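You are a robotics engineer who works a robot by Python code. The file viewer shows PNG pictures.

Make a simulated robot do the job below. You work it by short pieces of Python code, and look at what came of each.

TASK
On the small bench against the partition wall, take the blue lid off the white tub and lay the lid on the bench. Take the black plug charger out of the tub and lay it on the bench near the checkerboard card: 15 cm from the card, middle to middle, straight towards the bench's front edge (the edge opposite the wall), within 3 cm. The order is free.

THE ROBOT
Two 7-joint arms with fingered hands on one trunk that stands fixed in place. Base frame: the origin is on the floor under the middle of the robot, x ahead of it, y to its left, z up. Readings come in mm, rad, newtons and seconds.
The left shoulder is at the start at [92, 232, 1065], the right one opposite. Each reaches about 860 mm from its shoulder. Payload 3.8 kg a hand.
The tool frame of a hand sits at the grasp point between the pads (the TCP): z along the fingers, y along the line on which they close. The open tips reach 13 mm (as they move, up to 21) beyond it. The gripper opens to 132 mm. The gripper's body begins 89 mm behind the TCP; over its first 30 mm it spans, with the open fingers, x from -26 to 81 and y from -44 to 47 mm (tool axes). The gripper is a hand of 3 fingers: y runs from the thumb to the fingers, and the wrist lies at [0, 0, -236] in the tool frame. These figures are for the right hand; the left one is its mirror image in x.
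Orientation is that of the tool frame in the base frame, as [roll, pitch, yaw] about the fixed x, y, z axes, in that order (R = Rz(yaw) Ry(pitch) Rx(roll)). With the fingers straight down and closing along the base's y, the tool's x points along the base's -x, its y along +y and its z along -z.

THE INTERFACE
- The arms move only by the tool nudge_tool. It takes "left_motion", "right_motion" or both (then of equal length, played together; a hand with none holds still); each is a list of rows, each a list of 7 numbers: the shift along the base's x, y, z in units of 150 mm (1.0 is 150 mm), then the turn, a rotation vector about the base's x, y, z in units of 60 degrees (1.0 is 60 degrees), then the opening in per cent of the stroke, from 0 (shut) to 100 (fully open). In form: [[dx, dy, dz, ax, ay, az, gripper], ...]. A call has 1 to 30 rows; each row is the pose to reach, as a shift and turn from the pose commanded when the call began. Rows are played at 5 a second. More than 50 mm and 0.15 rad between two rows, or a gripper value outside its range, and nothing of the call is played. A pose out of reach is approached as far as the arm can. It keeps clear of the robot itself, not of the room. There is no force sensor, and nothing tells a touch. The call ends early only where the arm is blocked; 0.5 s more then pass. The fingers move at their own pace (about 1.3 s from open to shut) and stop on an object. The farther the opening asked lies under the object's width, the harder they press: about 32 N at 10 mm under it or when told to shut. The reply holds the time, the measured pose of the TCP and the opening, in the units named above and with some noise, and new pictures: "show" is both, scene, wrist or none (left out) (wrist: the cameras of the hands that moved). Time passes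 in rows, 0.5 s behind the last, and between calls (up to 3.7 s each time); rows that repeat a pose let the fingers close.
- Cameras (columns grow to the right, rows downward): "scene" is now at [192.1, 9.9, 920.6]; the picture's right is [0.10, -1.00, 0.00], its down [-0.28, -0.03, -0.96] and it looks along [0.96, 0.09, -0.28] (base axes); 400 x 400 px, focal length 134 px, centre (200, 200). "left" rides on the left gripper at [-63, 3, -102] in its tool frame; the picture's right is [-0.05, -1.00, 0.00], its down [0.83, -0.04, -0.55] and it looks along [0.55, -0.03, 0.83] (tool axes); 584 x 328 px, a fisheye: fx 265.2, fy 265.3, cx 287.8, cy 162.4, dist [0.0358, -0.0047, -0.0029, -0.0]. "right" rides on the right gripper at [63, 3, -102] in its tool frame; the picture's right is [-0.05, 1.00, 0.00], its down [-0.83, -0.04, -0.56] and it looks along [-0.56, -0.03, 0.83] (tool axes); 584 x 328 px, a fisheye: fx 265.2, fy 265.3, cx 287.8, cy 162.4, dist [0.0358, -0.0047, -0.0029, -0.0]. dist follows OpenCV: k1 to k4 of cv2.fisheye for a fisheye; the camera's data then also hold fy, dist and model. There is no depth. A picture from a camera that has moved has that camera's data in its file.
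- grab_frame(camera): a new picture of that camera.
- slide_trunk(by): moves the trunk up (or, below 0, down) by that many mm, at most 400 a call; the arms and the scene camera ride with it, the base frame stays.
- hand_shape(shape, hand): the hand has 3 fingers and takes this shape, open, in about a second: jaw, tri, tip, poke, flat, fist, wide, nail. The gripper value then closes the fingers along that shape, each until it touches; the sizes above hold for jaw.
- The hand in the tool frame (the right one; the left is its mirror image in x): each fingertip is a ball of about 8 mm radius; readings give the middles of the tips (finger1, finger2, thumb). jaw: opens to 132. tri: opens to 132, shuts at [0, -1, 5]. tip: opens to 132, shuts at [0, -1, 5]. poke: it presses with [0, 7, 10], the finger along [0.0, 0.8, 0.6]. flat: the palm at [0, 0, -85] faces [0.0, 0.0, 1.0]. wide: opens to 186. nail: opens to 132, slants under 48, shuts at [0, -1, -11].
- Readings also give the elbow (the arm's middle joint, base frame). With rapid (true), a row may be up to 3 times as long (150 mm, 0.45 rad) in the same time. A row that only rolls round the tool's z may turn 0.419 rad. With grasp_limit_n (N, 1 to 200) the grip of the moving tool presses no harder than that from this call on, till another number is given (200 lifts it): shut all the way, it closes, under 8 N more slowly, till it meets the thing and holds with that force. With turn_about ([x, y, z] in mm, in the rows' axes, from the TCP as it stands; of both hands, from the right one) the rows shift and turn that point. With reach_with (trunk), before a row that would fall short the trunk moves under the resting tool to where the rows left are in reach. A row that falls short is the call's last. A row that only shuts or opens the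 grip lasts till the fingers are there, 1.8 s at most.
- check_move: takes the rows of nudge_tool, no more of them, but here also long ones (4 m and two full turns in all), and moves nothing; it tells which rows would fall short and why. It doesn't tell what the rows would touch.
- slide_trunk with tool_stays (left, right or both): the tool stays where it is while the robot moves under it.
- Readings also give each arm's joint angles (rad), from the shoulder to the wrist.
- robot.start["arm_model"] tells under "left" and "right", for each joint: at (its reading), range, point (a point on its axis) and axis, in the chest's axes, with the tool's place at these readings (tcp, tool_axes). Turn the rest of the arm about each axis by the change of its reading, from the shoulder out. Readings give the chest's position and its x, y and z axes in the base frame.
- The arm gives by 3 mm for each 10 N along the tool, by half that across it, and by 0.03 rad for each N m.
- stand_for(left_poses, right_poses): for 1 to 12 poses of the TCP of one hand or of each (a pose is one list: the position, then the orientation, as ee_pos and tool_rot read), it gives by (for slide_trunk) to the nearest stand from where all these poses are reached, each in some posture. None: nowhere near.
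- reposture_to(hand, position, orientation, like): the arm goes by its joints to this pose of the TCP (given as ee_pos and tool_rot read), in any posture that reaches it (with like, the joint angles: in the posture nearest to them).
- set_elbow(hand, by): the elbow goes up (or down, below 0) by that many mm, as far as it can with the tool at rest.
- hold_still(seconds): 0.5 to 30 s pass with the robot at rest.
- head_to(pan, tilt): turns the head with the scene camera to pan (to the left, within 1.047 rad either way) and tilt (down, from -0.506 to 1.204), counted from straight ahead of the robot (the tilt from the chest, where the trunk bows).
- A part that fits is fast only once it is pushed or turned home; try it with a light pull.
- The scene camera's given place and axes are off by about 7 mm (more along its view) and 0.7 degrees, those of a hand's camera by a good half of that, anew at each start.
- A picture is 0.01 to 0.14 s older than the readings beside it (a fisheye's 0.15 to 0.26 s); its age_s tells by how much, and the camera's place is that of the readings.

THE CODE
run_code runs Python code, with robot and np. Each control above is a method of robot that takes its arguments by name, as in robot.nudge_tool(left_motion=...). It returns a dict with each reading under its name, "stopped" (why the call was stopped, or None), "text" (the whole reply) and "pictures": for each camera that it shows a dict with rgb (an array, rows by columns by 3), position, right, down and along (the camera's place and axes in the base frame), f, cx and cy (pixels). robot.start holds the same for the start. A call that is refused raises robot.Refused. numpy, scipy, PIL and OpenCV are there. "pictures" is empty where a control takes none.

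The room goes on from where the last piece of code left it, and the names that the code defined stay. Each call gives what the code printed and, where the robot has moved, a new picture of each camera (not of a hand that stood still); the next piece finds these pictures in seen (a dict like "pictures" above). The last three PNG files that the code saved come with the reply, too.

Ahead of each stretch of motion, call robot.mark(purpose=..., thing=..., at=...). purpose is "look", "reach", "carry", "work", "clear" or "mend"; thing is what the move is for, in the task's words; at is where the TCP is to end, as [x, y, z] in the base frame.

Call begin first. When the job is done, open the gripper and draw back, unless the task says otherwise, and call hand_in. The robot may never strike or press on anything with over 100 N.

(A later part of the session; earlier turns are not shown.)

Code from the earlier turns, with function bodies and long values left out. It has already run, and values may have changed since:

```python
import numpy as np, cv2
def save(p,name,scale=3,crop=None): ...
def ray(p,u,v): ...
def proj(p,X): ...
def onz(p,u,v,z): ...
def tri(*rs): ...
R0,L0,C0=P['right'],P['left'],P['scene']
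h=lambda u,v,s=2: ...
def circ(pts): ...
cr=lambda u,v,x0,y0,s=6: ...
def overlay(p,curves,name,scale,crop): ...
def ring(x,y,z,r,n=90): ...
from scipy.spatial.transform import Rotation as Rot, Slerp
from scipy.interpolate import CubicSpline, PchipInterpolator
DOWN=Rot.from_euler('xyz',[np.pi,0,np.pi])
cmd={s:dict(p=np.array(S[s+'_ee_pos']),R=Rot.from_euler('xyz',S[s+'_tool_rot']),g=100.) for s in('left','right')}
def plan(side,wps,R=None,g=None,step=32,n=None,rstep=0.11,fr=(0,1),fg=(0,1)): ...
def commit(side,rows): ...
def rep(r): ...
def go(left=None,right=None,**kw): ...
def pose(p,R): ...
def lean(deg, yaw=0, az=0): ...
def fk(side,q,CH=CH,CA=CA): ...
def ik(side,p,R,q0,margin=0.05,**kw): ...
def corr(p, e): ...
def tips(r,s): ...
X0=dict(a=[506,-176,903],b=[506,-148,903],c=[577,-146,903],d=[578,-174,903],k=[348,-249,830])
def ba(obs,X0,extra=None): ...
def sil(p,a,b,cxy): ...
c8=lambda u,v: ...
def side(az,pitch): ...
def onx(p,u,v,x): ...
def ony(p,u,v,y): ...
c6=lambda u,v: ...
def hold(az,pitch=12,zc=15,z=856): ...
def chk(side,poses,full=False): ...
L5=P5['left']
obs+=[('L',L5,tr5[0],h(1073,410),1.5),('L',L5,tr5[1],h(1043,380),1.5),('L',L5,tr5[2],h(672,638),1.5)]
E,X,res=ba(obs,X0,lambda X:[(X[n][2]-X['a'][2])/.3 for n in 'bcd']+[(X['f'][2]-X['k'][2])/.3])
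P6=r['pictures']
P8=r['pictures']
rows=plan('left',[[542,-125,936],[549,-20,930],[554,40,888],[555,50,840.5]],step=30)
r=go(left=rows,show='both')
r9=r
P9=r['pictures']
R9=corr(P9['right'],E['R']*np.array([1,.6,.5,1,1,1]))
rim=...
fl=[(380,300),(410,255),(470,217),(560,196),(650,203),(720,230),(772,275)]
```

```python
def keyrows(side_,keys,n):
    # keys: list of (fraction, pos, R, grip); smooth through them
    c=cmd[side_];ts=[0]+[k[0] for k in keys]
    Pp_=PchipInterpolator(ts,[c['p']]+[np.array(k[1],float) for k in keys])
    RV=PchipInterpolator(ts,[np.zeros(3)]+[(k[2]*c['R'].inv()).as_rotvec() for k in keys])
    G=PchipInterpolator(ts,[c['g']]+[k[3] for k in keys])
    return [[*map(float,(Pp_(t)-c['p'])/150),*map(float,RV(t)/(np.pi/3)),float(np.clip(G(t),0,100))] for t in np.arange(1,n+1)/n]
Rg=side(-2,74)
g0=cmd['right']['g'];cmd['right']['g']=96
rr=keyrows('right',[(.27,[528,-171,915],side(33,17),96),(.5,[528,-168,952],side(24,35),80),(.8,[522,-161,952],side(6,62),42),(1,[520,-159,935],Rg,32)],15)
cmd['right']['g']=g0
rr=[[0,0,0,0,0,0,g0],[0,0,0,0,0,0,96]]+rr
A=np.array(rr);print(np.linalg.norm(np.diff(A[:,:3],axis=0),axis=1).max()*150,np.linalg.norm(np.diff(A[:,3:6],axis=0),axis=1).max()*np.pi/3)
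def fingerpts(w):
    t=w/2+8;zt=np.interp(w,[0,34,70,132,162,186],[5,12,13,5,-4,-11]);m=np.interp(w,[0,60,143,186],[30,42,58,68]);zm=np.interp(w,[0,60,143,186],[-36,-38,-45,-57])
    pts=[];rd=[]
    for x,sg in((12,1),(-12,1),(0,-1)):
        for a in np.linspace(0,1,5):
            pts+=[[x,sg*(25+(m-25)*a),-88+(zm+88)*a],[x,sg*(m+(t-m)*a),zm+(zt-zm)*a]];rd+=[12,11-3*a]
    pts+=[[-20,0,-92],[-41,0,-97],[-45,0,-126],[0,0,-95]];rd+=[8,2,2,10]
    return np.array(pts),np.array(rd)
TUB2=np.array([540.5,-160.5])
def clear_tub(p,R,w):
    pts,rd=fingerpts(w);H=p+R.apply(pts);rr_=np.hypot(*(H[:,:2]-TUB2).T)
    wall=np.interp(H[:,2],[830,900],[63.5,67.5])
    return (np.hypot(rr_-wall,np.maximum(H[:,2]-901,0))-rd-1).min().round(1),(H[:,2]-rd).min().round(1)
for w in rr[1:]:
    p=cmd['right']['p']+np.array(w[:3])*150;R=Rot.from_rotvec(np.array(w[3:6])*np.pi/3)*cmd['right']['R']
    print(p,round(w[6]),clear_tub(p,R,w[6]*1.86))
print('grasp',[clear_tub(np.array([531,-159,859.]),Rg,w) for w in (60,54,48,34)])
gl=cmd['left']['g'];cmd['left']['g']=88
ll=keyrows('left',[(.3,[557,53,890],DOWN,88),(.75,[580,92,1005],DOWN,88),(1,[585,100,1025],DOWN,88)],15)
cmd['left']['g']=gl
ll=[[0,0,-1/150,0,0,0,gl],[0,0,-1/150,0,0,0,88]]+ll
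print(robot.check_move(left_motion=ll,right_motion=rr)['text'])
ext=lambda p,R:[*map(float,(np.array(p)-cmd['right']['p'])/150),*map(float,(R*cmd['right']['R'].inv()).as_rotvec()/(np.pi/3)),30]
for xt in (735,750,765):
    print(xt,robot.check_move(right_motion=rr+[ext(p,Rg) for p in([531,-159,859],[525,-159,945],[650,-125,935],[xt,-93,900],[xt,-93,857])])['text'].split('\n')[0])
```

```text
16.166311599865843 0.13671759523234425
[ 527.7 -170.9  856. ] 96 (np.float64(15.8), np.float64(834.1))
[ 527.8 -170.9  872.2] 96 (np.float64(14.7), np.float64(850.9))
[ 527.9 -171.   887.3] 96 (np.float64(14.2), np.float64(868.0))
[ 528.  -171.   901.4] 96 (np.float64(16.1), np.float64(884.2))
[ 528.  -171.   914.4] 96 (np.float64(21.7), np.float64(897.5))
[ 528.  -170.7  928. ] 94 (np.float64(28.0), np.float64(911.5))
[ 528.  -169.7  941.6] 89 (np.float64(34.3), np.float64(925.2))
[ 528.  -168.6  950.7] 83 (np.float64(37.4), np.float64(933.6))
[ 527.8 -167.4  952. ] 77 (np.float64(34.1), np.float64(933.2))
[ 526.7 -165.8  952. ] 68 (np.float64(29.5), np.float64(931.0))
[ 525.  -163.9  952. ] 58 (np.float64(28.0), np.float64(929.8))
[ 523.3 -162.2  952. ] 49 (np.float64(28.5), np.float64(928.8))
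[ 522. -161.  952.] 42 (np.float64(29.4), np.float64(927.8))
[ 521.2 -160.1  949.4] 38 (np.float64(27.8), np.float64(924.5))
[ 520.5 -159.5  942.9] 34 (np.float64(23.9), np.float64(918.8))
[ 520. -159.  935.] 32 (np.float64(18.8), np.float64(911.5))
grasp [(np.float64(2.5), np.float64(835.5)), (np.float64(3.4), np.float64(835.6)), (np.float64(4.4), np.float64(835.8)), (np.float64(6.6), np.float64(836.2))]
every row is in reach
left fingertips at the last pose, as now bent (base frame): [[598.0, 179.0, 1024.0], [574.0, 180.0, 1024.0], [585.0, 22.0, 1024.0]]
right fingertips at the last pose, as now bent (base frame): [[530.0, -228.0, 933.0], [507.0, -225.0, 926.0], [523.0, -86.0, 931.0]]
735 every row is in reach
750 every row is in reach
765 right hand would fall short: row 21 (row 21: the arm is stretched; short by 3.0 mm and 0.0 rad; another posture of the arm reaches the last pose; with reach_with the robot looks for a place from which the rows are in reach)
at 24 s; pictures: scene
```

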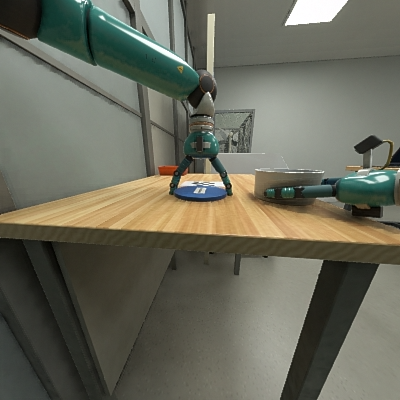

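```python
robot.mark(purpose='clear',thing='blue lid and white tub',at=[585,100,1025])
g0=cmd['right']['g'];gl=cmd['left']['g'];cmd['left']['g']=88
l1=keyrows('left',[(.3,[557,53,890],DOWN,88),(.75,[580,92,1000],DOWN,88),(1,[585,100,1025],DOWN,88)],9)
cmd['left']['g']=gl
l1=[[0,0,-1/150,0,0,0,gl],[0,0,-1/150,0,0,0,88]]+l1
r=go(left=l1,right=[[0,0,0,0,0,0,g0]]+[[0,0,0,0,0,0,96]]*10,show='both');r10=r;P10=r['pictures']
if not r['stopped'] and r['right_grip_width']>165:
    robot.mark(purpose='reach',thing='black plug charger',at=[531,-159,859])
    r=go(right=rr[2:],show='both');r11=r;P11=r['pictures'];print(r['right_joint angles'])
    save(P11['right'],'r.png',2)
save(P10['left'],'l.png',2)
```

```text
stopped None t 27.4
left [585.7, 99.9, 1025.2] [-3.139, -0.001, -3.139] w 162.6 [[-11.7, 88.9, -4.8], [11.9, 89.7, -5.2], [-0.6, -91.2, -6.3]] elbow [370.0, 304.0, 1208.0] cmd [ 585.  100. 1025.]
right [526.5, -169.6, 855.1] [-3.131, -1.359, 0.574] w 178.8 [[11.9, 98.0, -10.1], [-12.8, 98.0, -9.8], [0.2, -98.8, -12.8]] elbow [137.0, -525.1, 887.2] cmd [ 527.7 -170.9  856. ]
stopped None t 30.9
left [585.9, 99.8, 1025.2] [-3.141, -0.001, -3.139] w 162.6 [[-11.7, 88.9, -4.8], [11.9, 89.7, -5.2], [-0.6, -91.2, -6.3]] elbow [372.7, 302.3, 1209.8] cmd [ 585.  100. 1025.]
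right [519.9, -159.1, 934.2] [-3.141, -0.274, -0.036] w 60.8 [[11.7, 36.0, 4.9], [-12.1, 36.9, 5.2], [0.4, -41.0, 4.0]] elbow [355.4, -424.5, 1072.6] cmd [ 520. -159.  935.]
[1.857, 1.134, -0.89, 1.993, 1.471, -1.784, 2.852]
at 31 s; pictures: scene, right, left, r.png, l.png
```

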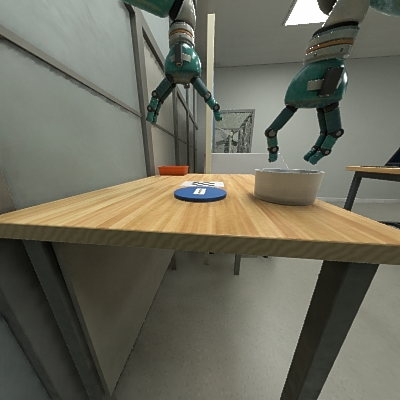

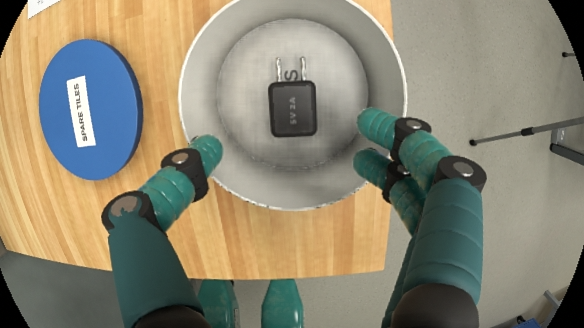

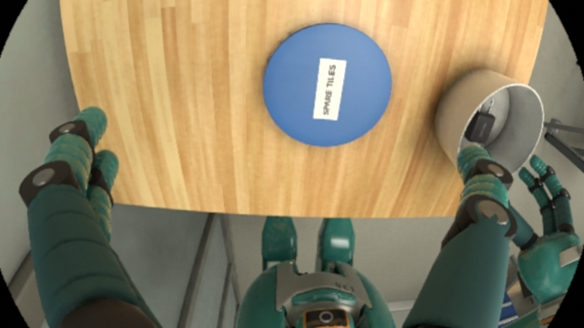

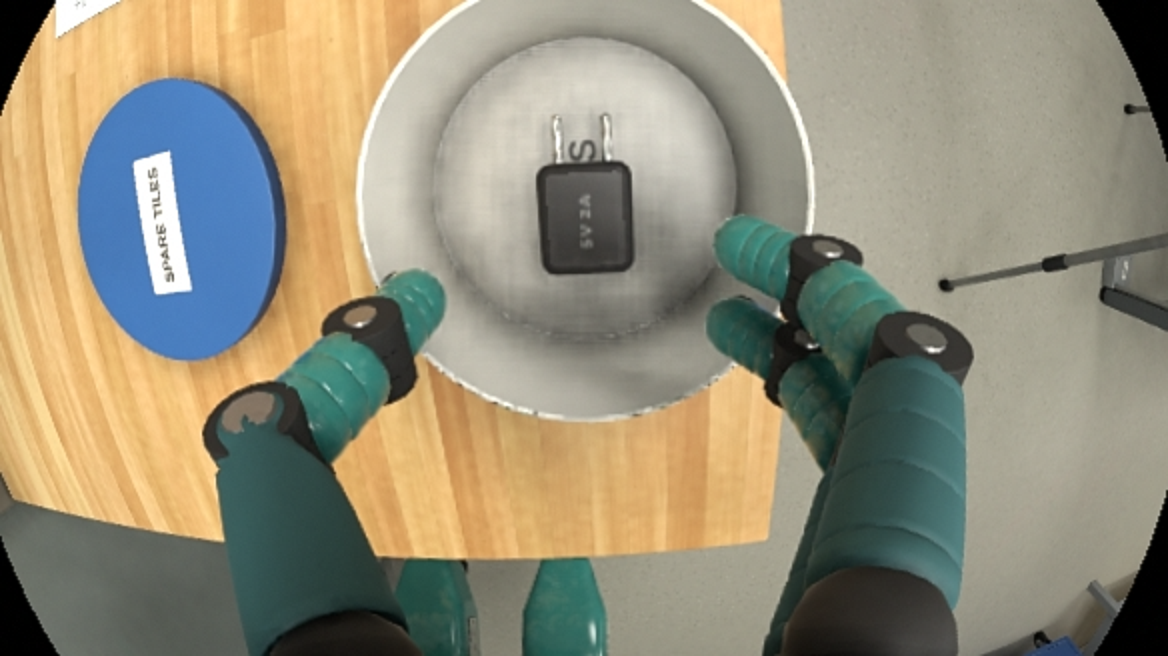

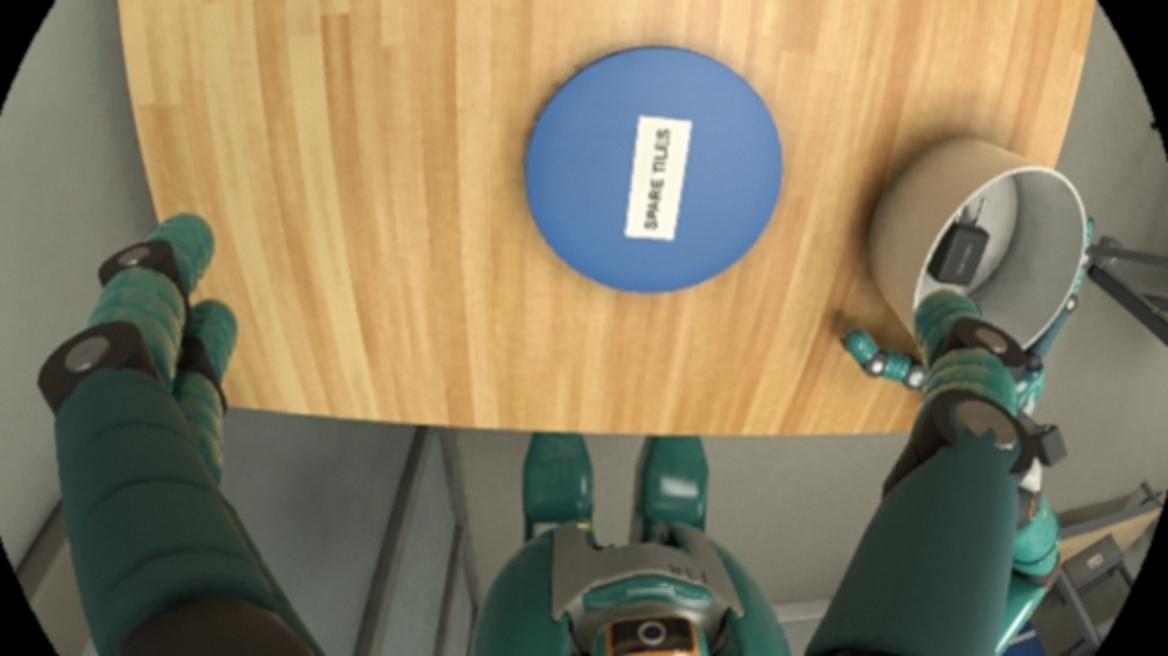

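```python
R11=P11['right'];C11=P11['scene']
tr=tips(r11,'right');print(proj(R11,tr)*2+.5)
obs2=[o for o in obs if not(o[0]=='R' and o[1] is R0 and not isinstance(o[2],str)) and not(o[0]=='L' and o[1] is not L5 and not isinstance(o[2],str))]
obs2+=[('R',R11,'k',h(769,540),.8),('R',R11,tr[0],h(744,243),1.5),('R',R11,tr[1],h(732,323),1.5),('R',R11,tr[2],h(415,298),1.5)]
R6=P6['right']
for n,uv in zip('abcd',[(512,161),(395,131),(603,29),(696,45)]): obs2+=[('R',R6,n+'2',h(*uv),.6)];X0[n+'2']=X0[n]
L6=P6['left']
for n,uv in zip('abcd',[(616,433),(501,428),(498,136),(657,146)]): obs2+=[('L',L6,n+'2',h(*uv),.6)]
L10=P10['left']
for n,a,b in zip('abcd',[(190,291),(155,295),(134,160),(170,151)],[(674,240),(625,236),(639,116),(692,121)]):
    obs2+=[('R',R11,n+'3',h(*a),.7),('L',L10,n+'3',h(*b),.7)];X0[n+'3']=np.array(X0[n])+[15,212,-62]
for n,a,b in [('p1',(557,117),(604,215)),('p2',(605,116),(658,234)),('t5',(587,243),(529,288)),('tA',(586,201),(569,252))]:
    obs2+=[('R',R11,n,h(*a),1.),('R',P9['right'],n,h(*b),1.)];X0[n]=[550,-160,850]
E,X,res=ba(obs2,X0,lambda X:[(X[n+s][2]-X['a'+s][2])/.3 for n in 'bcd' for s in('','2','3')]+[(X['f'][2]-X['k'][2])/.3])
print({k:np.r_[v[:3],np.degrees(v[3:])] for k,v in E.items()},X,np.abs(res).max(),np.sqrt(np.mean(res**2)))
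R11c=corr(R11,E['R']);zt=(X['t5'][2]+X['tA'][2])/2
print('charger',[onz(R11c,*h(*uv),zt-3) for uv in[(536,163),(631,160),(635,271),(543,275)]])
print('rim',circ([onz(R11c,*h(*uv),900) for uv in[(360,200),(375,115),(420,40),(470,2),(700,2),(770,70),(805,140),(812,200),(680,400),(600,419),(520,410),(450,375)]]))
print('floor',circ([onz(R11c,*h(*uv),832) for uv in[(435,185),(460,100),(520,52),(585,38),(660,57),(720,120),(736,190),(660,322),(585,340),(500,313)]]))
print('card corner',onz(R11c,*h(57,38),830))
RT=Rot.from_euler('xyz',r11['right_tool_rot']);PT=np.array(r11['right_ee_pos'])
def intool(p,uv,x):
    o,d=ray(p,*uv);o=RT.inv().apply(o-PT);d=RT.inv().apply(d);return o+d*(x-o[0])/d[0]
for n,uv,x in[('f dist',(826,247),22),('f mid',(926,337),23),('t dist',(359,317),10),('t mid',(250,410),11)]:print(n,intool(R11c,h(*uv),x))
save(C11,'s.png',8,(240,80,380,220))
```

```text
[[733.9 250.5]
 [727.2 336.2]
 [406.8 309.4]]
{'L': array([-0.4,  2.1,  8. , -0. ,  0.2,  0. ]), 'R': array([-2.2,  3.4, -4.6,  0.4, -0.2, -0.3])} {'a': array([ 504.1, -175.6,  902.1]), 'b': array([ 504.7, -146.9,  902.1]), 'c': array([ 575.2, -147. ,  902. ]), 'd': array([ 575.1, -175.2,  902. ]), 'k': array([ 346.2, -250. ,  828.6]), 'f': array([1152.5, -252.2,  828.6]), 'a2': array([ 502.7, -174.3,  902.7]), 'b2': array([ 503.6, -145.8,  902.7]), 'c2': array([ 574.9, -146.8,  903. ]), 'd2': array([ 574.3, -174.8,  902.8]), 'a3': array([517.3,  40.1, 840. ]), 'b3': array([517.9,  68.5, 840. ]), 'c3': array([589.1,  67.1, 839.9]), 'd3': array([588.3,  38.6, 839.9]), 'p1': array([ 570.3, -150.6,  845. ]), 'p2': array([ 569.5, -169.5,  844.9]), 't5': array([ 521.7, -158.7,  855.3]), 'tA': array([ 537.6, -159.6,  855.6])} 2.6780114039295473 0.7833117628917537
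charger [array([ 553.3, -142.2,  852.4]), array([ 551.7, -177.6,  852.4]), array([ 509.1, -176.6,  852.4]), array([ 510.2, -140.8,  852.4])]
rim (array([ 539.8, -159.6,   68.7]), np.float64(0.7032772897977537))
floor (array([ 539.7, -159.4,   64.5]), np.float64(0.8091986808085423))
card corner [684.2 144.6 830. ]
f dist [ 22.   46.3 -19.3]
f mid [ 23.   49.4 -51.5]
t dist [ 10.  -47.1 -19.2]
t mid [ 11.  -57.  -49.3]
at 31 s; pictures: s.png
```

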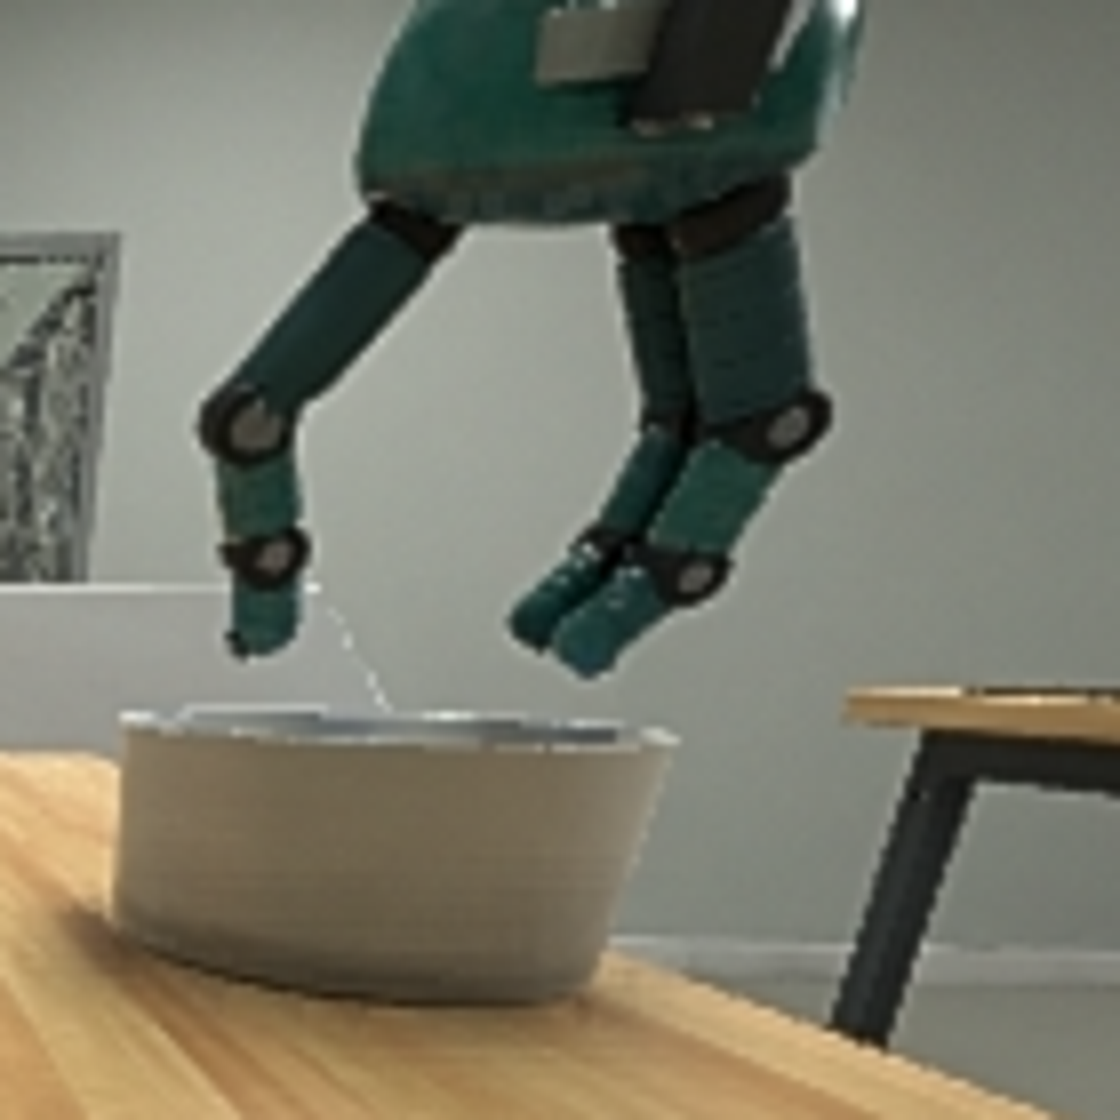

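```python
print('hub',intool(R11c,h(205,437),11),intool(R11c,h(972,350),23))
R0c=corr(R0,E['R']);print('card',onz(R0c,*cr(152,498,400,170,8),829),onz(R0c,*cr(750,165,400,170,8),829))
Rg=side(-2,77);Gc=np.array([534.5,-160.3,854.])
rows=keyrows('right',[(.45,[529,-160,895],Rg,24.5),(1,Gc,Rg,24.5)],8)
for xt in (740,750):
    print(xt,robot.check_move(right_motion=rows+[ext(p,Rg) for p in([532,-160,935],[650,-125,930],[xt-10,-93,890],[xt,-93,852])])['text'].split('\n')[0])
robot.mark(purpose='reach',thing='black plug charger',at=[float(v) for v in Gc])
r=go(right=rows,show='both');r12=r;P12=r['pictures'];print(tips(r,'right'))
save(P12['right'],'r.png',2);save(P12['scene'],'s.png',8,(240,100,380,220))
```

```text
hub [ 11.  -62.9 -56.3] [ 23.   55.7 -55.4]
card [788.7 -29.1 829. ] [681.9 140.2 829. ]
740 every row is in reach
750 every row is in reach
stopped None t 33.0
left [586.0, 100.0, 1025.0] [-3.141, -0.001, -3.139] w 162.6 [[-11.7, 88.9, -4.8], [11.9, 89.7, -5.2], [-0.6, -91.2, -6.3]] elbow [372.7, 302.3, 1209.8] cmd [ 585.  100. 1025.]
right [532.5, -160.2, 852.2] [-3.138, -0.224, -0.034] w 44.5 [[11.9, 31.0, 5.0], [-12.9, 30.1, 4.8], [0.7, -31.3, 4.7]] elbow [351.9, -427.9, 1028.8] cmd [ 534.5 -160.3  854. ]
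[[ 544.2 -191.6  849.9]
 [ 520.  -189.9  844.5]
 [ 535.3 -129.   847.9]]
at 33 s; pictures: scene, right, r.png, s.png
```

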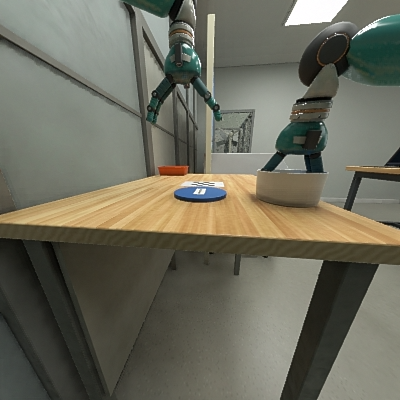

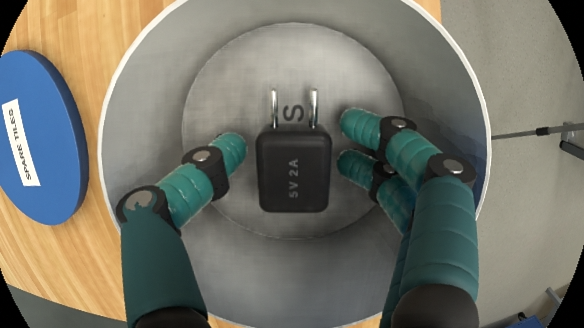

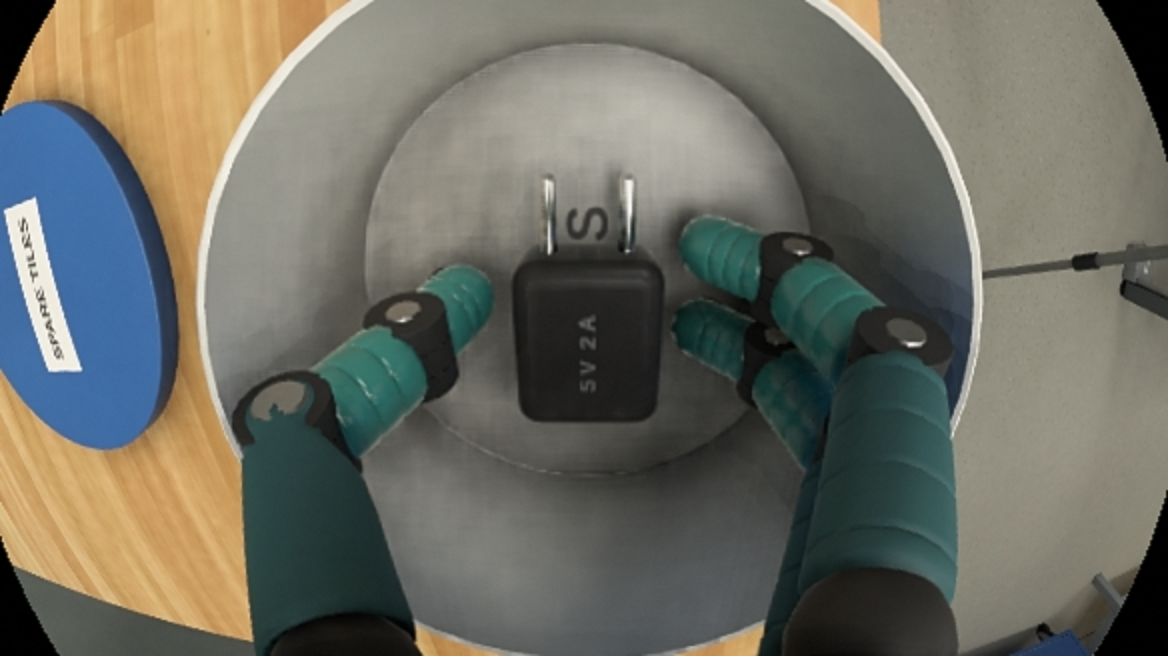

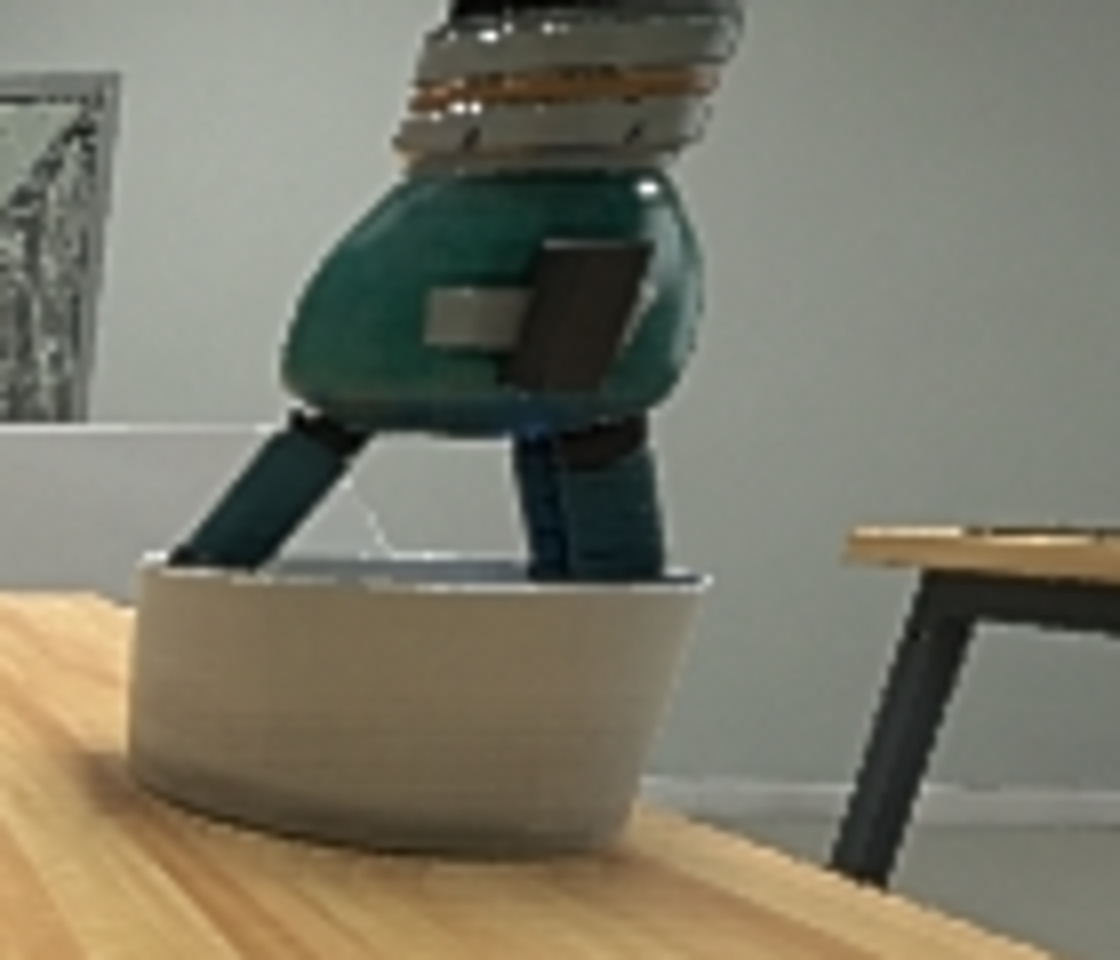

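```python
R12c=corr(P12['right'],E['R'])
print('charger',[onz(R12c,*h(*uv),852.5) for uv in[(511,258),(666,258),(659,422),(521,423)]])
print('text',onz(R12c,*h(588,385),855.4),onz(R12c,*h(588,324),855.4),'pins',onz(R12c,*h(547,177),845),onz(R12c,*h(627,177),845))
print('rim',circ([onz(R12c,*h(*uv),900) for uv in[(203,300),(213,200),(262,95),(355,3),(820,3),(910,90),(965,200),(978,280),(960,420),(720,640),(450,637)]]))
print('floor',circ([onz(R12c,*h(*uv),832) for uv in[(366,240),(400,140),(480,70),(585,43),(700,70),(780,145),(806,215),(700,445),(585,474),(470,445)]]))
print(proj(R12c,tips(r12,'right'))*2+.5)
```

```text
charger [array([ 543.3, -143.9,  852.5]), array([ 540.7, -179.7,  852.5]), array([ 497.1, -177.1,  852.5]), array([ 499.4, -141. ,  852.5])]
text [ 510.9 -159.4  855.4] [ 526.8 -160.5  855.4] pins [ 560.7 -153.4  845. ] [ 559.2 -172.2  845. ]
rim (array([ 530.2, -161.2,   68.3]), np.float64(1.1131934228218228))
floor (array([ 530.1, -160.7,   64.1]), np.float64(0.8247459414481426))
[[713.4 238.2]
 [702.5 326.4]
 [458.5 290.4]]
at 33 s; pictures: none, as the robot has not moved
```

```python
for pit in (80,82,84,86,88):
    Rq=side(-3,pit)
    print(pit,robot.check_move(right_motion=[ext(p,Rq) for p in([525,-160.5,853],[525,-160,930],[640,-125,925],[715,-97,880],[735,-93,851])])['text'].split('\n')[0][:170])
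print(r12['right_joint angles'])
```

```text
80 every row is in reach
82 right hand would fall short: row 5 (row 5: the arm is stretched; short by 5.0 mm and 0.0 rad; the last pose is in reach with the trunk moved by -50.0 mm; with reach_with 
84 right hand would fall short: row 5 (row 5: the arm is stretched; short by 20.0 mm and 0.0 rad; no clear posture reaches the last pose from here; it does with the tool tur
86 right hand would fall short: row 5 (row 5: the arm is stretched; short by 35.0 mm and 0.0 rad; no clear posture reaches the last pose from here; it does with the tool tur
88 right hand would fall short: row 4, 5 (row 4: the arm is stretched; short by 11.0 mm and 0.0 rad; no clear posture reaches the last pose from here; it does with the tool 
[1.709, 1.1, -0.949, 1.957, 1.353, -1.672, 2.806]
at 33 s; pictures: scene
```

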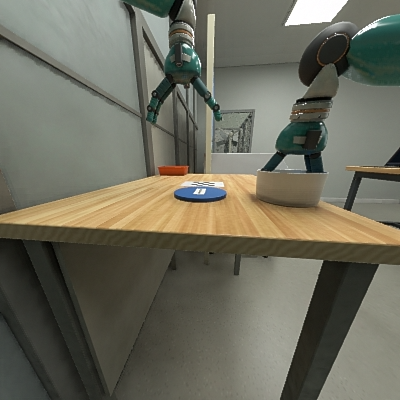

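```python
Rg2=side(-4,84);Gc2=np.array([525.5,-160.4,853.5])
robot.mark(purpose='mend',thing='black plug charger',at=[float(v) for v in Gc2])
rows=plan('right',[Gc2],R=Rg2,n=3)
for w in rows:w[6]=22.5
r=go(right=rows,show='both');r13=r;P13=r['pictures'];print(tips(r,'right'))
save(P13['right'],'r.png',2)
```

```text
stopped None t 34.3
left [585.8, 99.9, 1025.2] [-3.141, -0.001, -3.139] w 162.6 [[-11.7, 88.9, -4.8], [11.9, 89.7, -5.2], [-0.6, -91.2, -6.3]] elbow [372.7, 302.3, 1209.8] cmd [ 585.  100. 1025.]
right [524.5, -158.8, 854.3] [-3.139, -0.106, -0.065] w 42.7 [[12.7, 29.6, 5.0], [-11.9, 29.2, 5.3], [0.7, -31.3, 4.7]] elbow [363.0, -416.5, 1032.2] cmd [ 525.5 -160.4  853.5]
[[ 535.7 -189.2  850.6]
 [ 511.4 -187.2  847.7]
 [ 527.7 -127.6  849.8]]
at 34 s; pictures: scene, right, r.png
```

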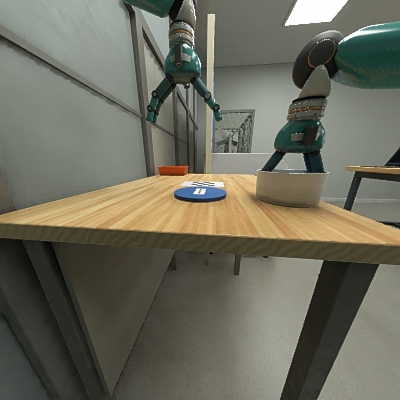

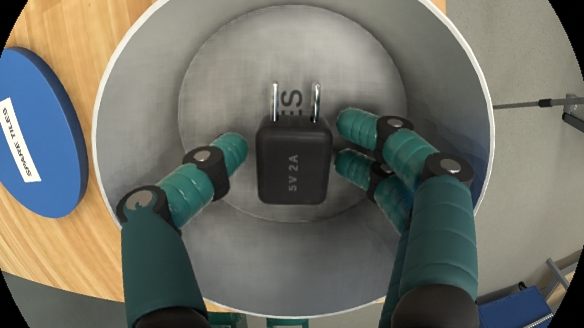

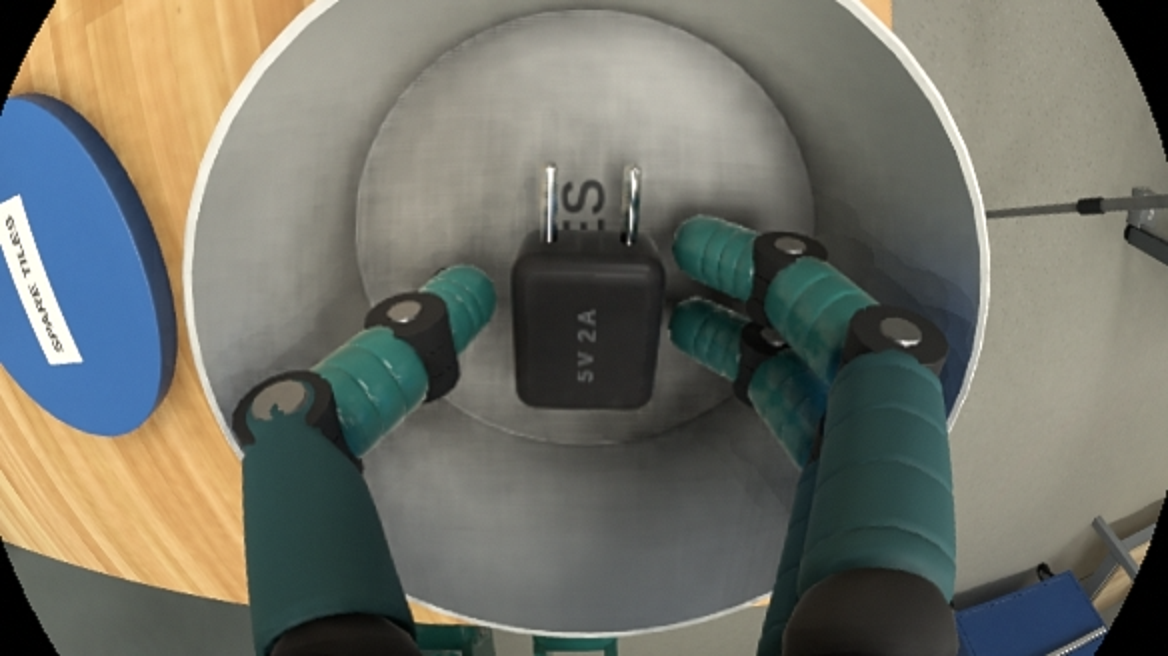

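```python
R13c=corr(P13['right'],E['R'])
print('charger',[onz(R13c,*h(*uv),852.5) for uv in[(511,250),(667,254),(652,410),(518,409)]])
print('text',onz(R13c,*h(586,376),855.4),onz(R13c,*h(588,317),855.4),'pins',onz(R13c,*h(551,167),845),onz(R13c,*h(632,167),845))
print('rim',circ([onz(R13c,*h(*uv),900) for uv in[(187,280),(200,180),(250,80),(328,3),(848,3),(930,100),(972,190),(986,280),(955,425),(750,605),(590,634),(430,605)]]))
print('floor',circ([onz(R13c,*h(*uv),832) for uv in[(357,220),(385,115),(470,38),(585,9),(700,35),(785,115),(813,210),(690,422),(585,444),(480,425)]]))
print('S',onz(R11c,*h(583,150),832),onz(R12c,*h(587,222),832),onz(R13c,*h(583,194),832))
save(P13['right'],'r.png',7,(205,70,385,220))
```

```text
charger [array([ 538.5, -143.4,  852.5]), array([ 533.7, -178.9,  852.5]), array([ 490.1, -173.5,  852.5]), array([ 494.1, -137.7,  852.5])]
text [ 504.7 -157.2  855.4] [ 521.  -159.3  855.4] pins [ 555.1 -154.4  845. ] [ 553.1 -172.9  845. ]
rim (array([ 527.3, -159.8,   69.1]), np.float64(1.56056859872362))
floor (array([ 527. , -159.2,   65.1]), np.float64(1.1727947517955357))
S [ 557.2 -159.9  832. ] [ 546.9 -161.8  832. ] [ 544.9 -160.7  832. ]
at 34 s; pictures: r.png
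```

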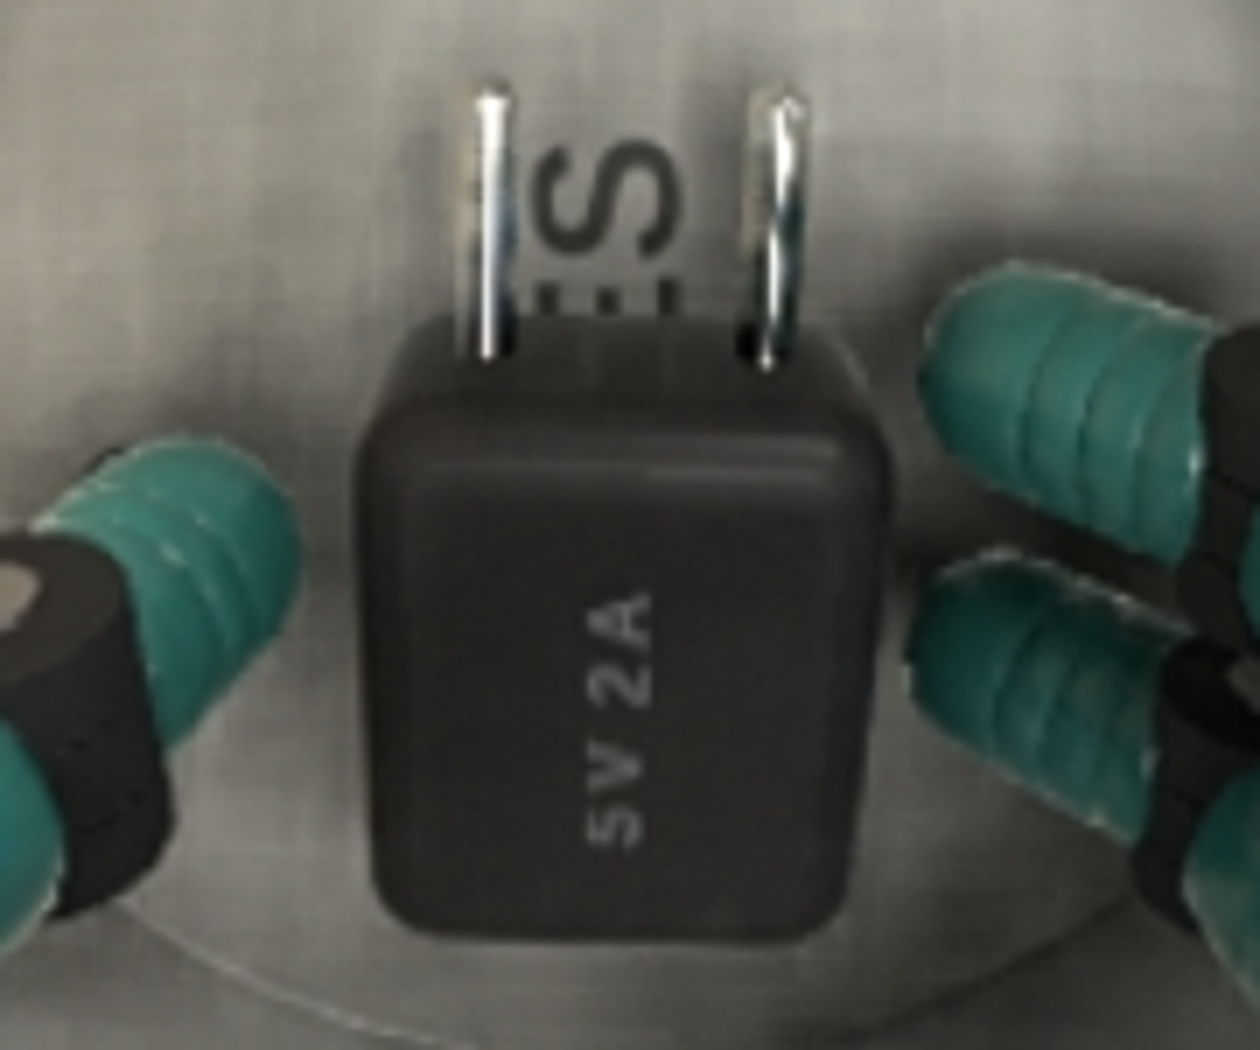

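```python
robot.mark(purpose='reach',thing='black plug charger',at=[525,-160,851.5])
r=go(right=[[0,0,-2/150,0,0,0,22.5],[0,0,-2/150,0,0,0,0]],grasp_limit_n=12,show='both');r14=r;P14=r['pictures'];print(tips(r,'right'))
save(P14['right'],'r.png',7,(205,70,385,220))
```

```text
stopped None t 35.8
left [585.8, 99.9, 1025.2] [-3.141, -0.001, -3.139] w 162.6 [[-11.7, 88.9, -4.8], [11.9, 89.7, -5.2], [-0.6, -91.2, -6.3]] elbow [372.7, 302.3, 1209.8] cmd [ 585.  100. 1025.]
right [524.7, -160.7, 852.4] [-3.139, -0.108, -0.065] w 32.1 [[11.9, 23.5, 5.2], [-12.0, 23.6, 4.8], [-0.4, -22.3, 3.9]] elbow [361.5, -417.7, 1030.7] cmd [ 525.5 -160.4  851.5]
[[ 535.5 -184.9  848.5]
 [ 511.8 -183.5  846.3]
 [ 526.2 -138.4  848.5]]
at 36 s; pictures: scene, right, r.png
```

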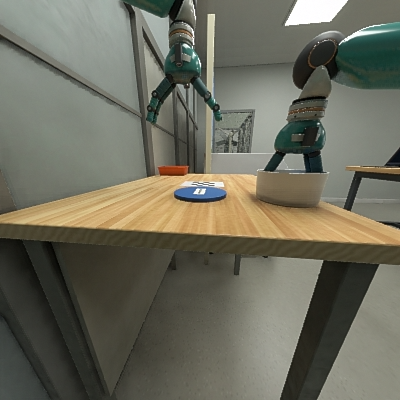

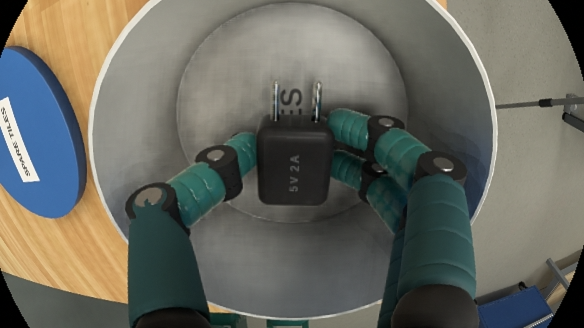

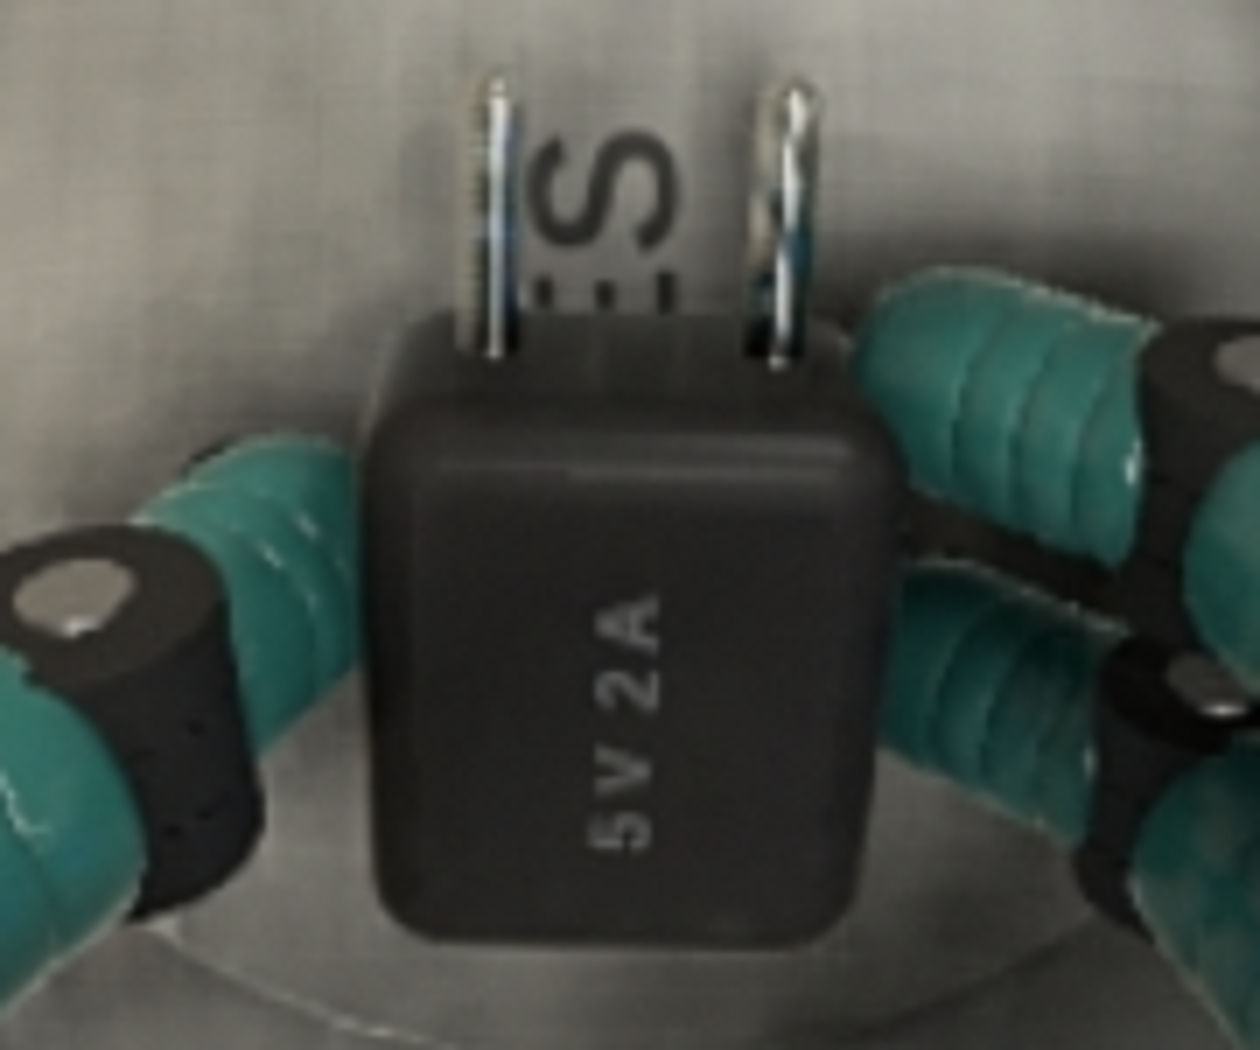

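```python
robot.mark(purpose='carry',thing='black plug charger',at=[735,-93,852])
r=go(right=plan('right',[[527,-160.4,890],[533,-159,938]],n=7),show='both');r15=r;P15=r['pictures']
save(P15['right'],'r.png',2);save(P15['scene'],'s.png',8,(240,100,380,220))
```

```text
stopped None t 37.6
left [585.8, 100.0, 1024.9] [-3.141, -0.001, -3.139] w 162.6 [[-11.7, 88.9, -4.8], [11.9, 89.7, -5.2], [-0.6, -91.2, -6.3]] elbow [370.7, 303.7, 1213.1] cmd [ 585.  100. 1025.]
right [533.3, -159.2, 939.0] [-3.139, -0.106, -0.065] w 31.4 [[11.9, 23.5, 5.2], [-12.0, 23.6, 4.8], [-0.4, -22.3, 3.9]] elbow [364.6, -406.7, 1095.6] cmd [ 533. -159.  938.]
at 38 s; pictures: scene, right, r.png, s.png
```

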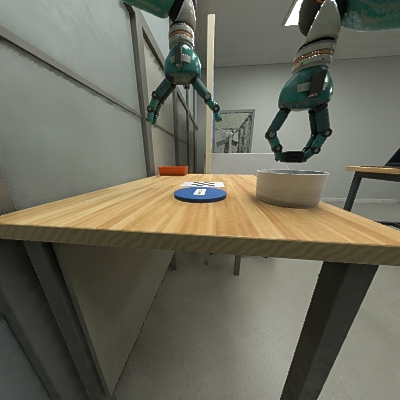

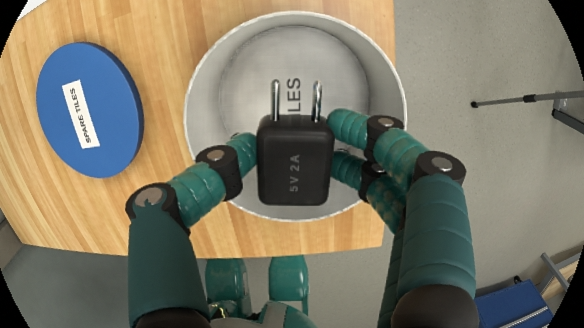

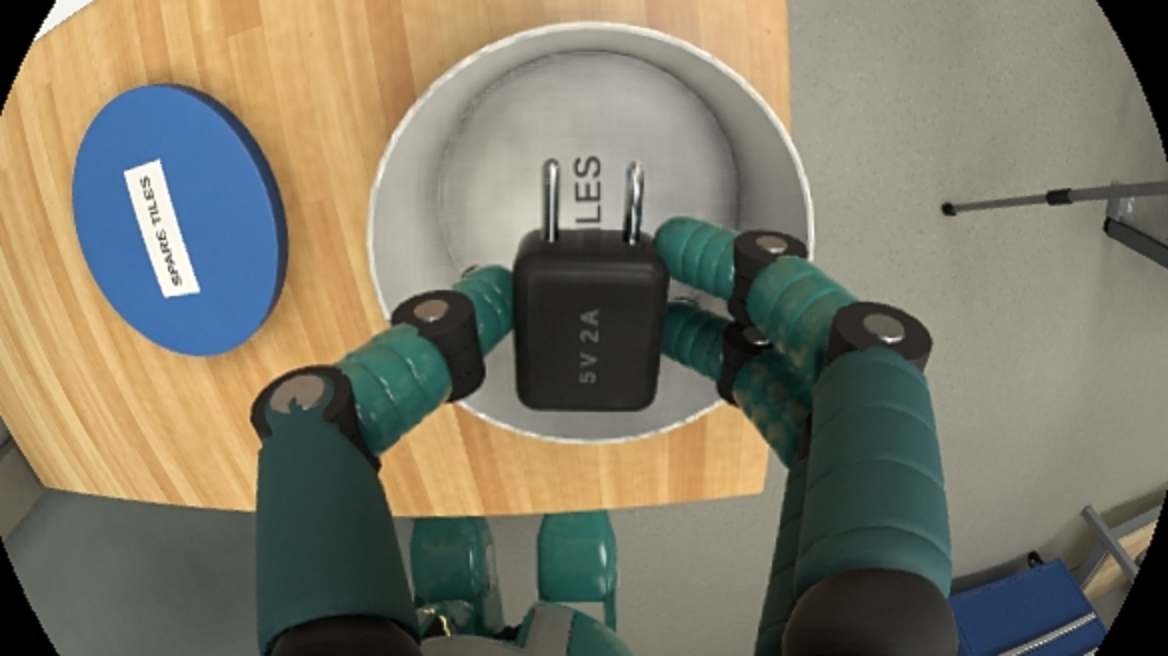

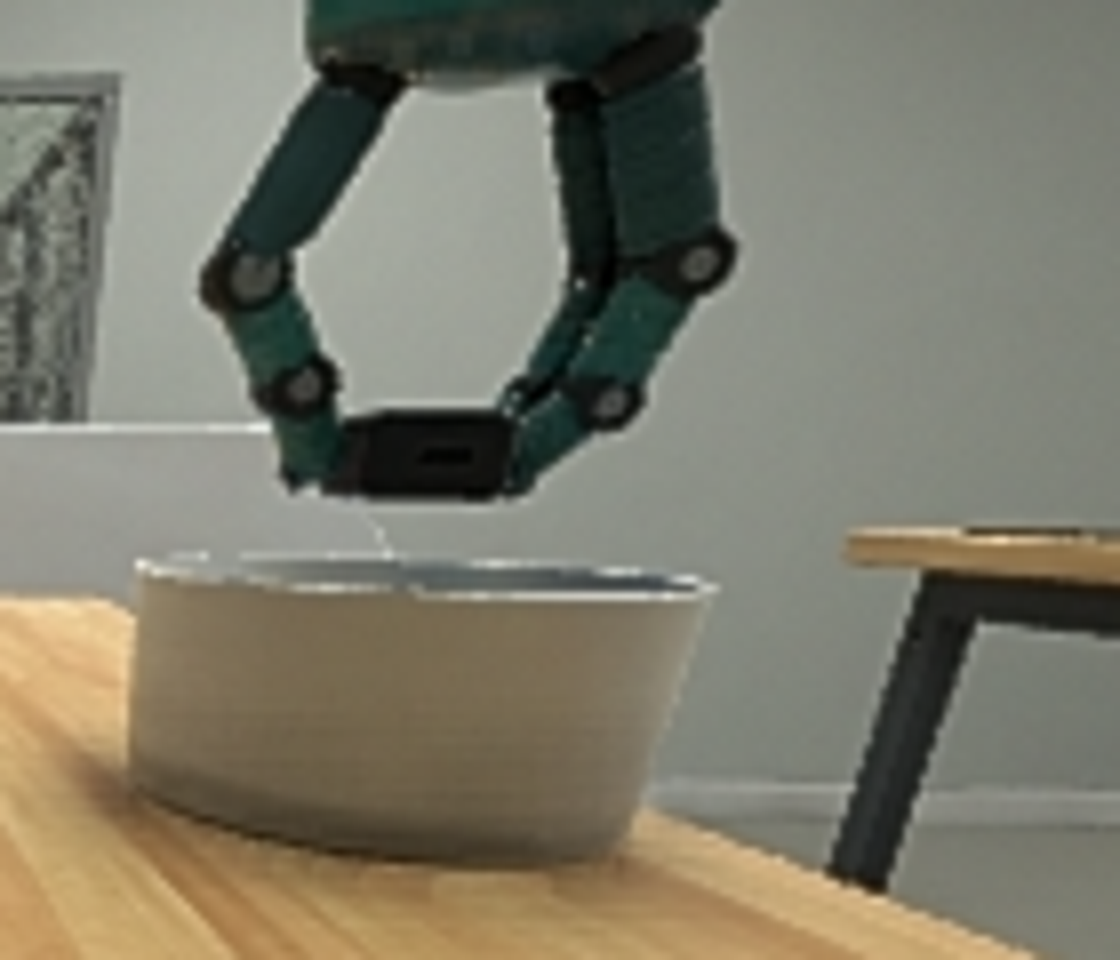

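```python
Rpl=side(0,78.5)
rows=plan('right',[[630,-128,938],[700,-101,914],[728,-94,885]],R=Rpl,step=30)
print(robot.check_move(right_motion=rows+[ext([742,-93,851],Rpl)[:6]+[0]])['text'])
robot.mark(purpose='carry',thing='black plug charger',at=[741,-93,852])
r=go(right=rows,show='both');r16=r;P16=r['pictures']
save(P16['right'],'r.png',2);save(P16['right'],'r2.png',6,(0,0,220,180))
```

```text
every row is in reach
right fingertips at the last pose, as now bent (base frame): [[754.0, -117.0, 848.0], [730.0, -117.0, 843.0], [742.0, -70.0, 847.0]]
stopped None t 40.0
left [585.7, 99.9, 1025.3] [-3.141, 0.001, -3.139] w 162.6 [[-11.7, 88.9, -4.8], [11.9, 89.7, -5.2], [-0.6, -91.2, -6.3]] elbow [370.1, 304.7, 1214.1] cmd [ 585.  100. 1025.]
right [725.8, -96.6, 886.7] [3.138, -0.199, -0.001] w 1.8 [[12.2, 9.6, 4.6], [-12.2, 9.8, 5.5], [-0.3, -9.3, 4.4]] elbow [418.7, -232.3, 1078.8] cmd [728. -94. 885.]
at 40 s; pictures: scene, right, r.png, r2.png
```

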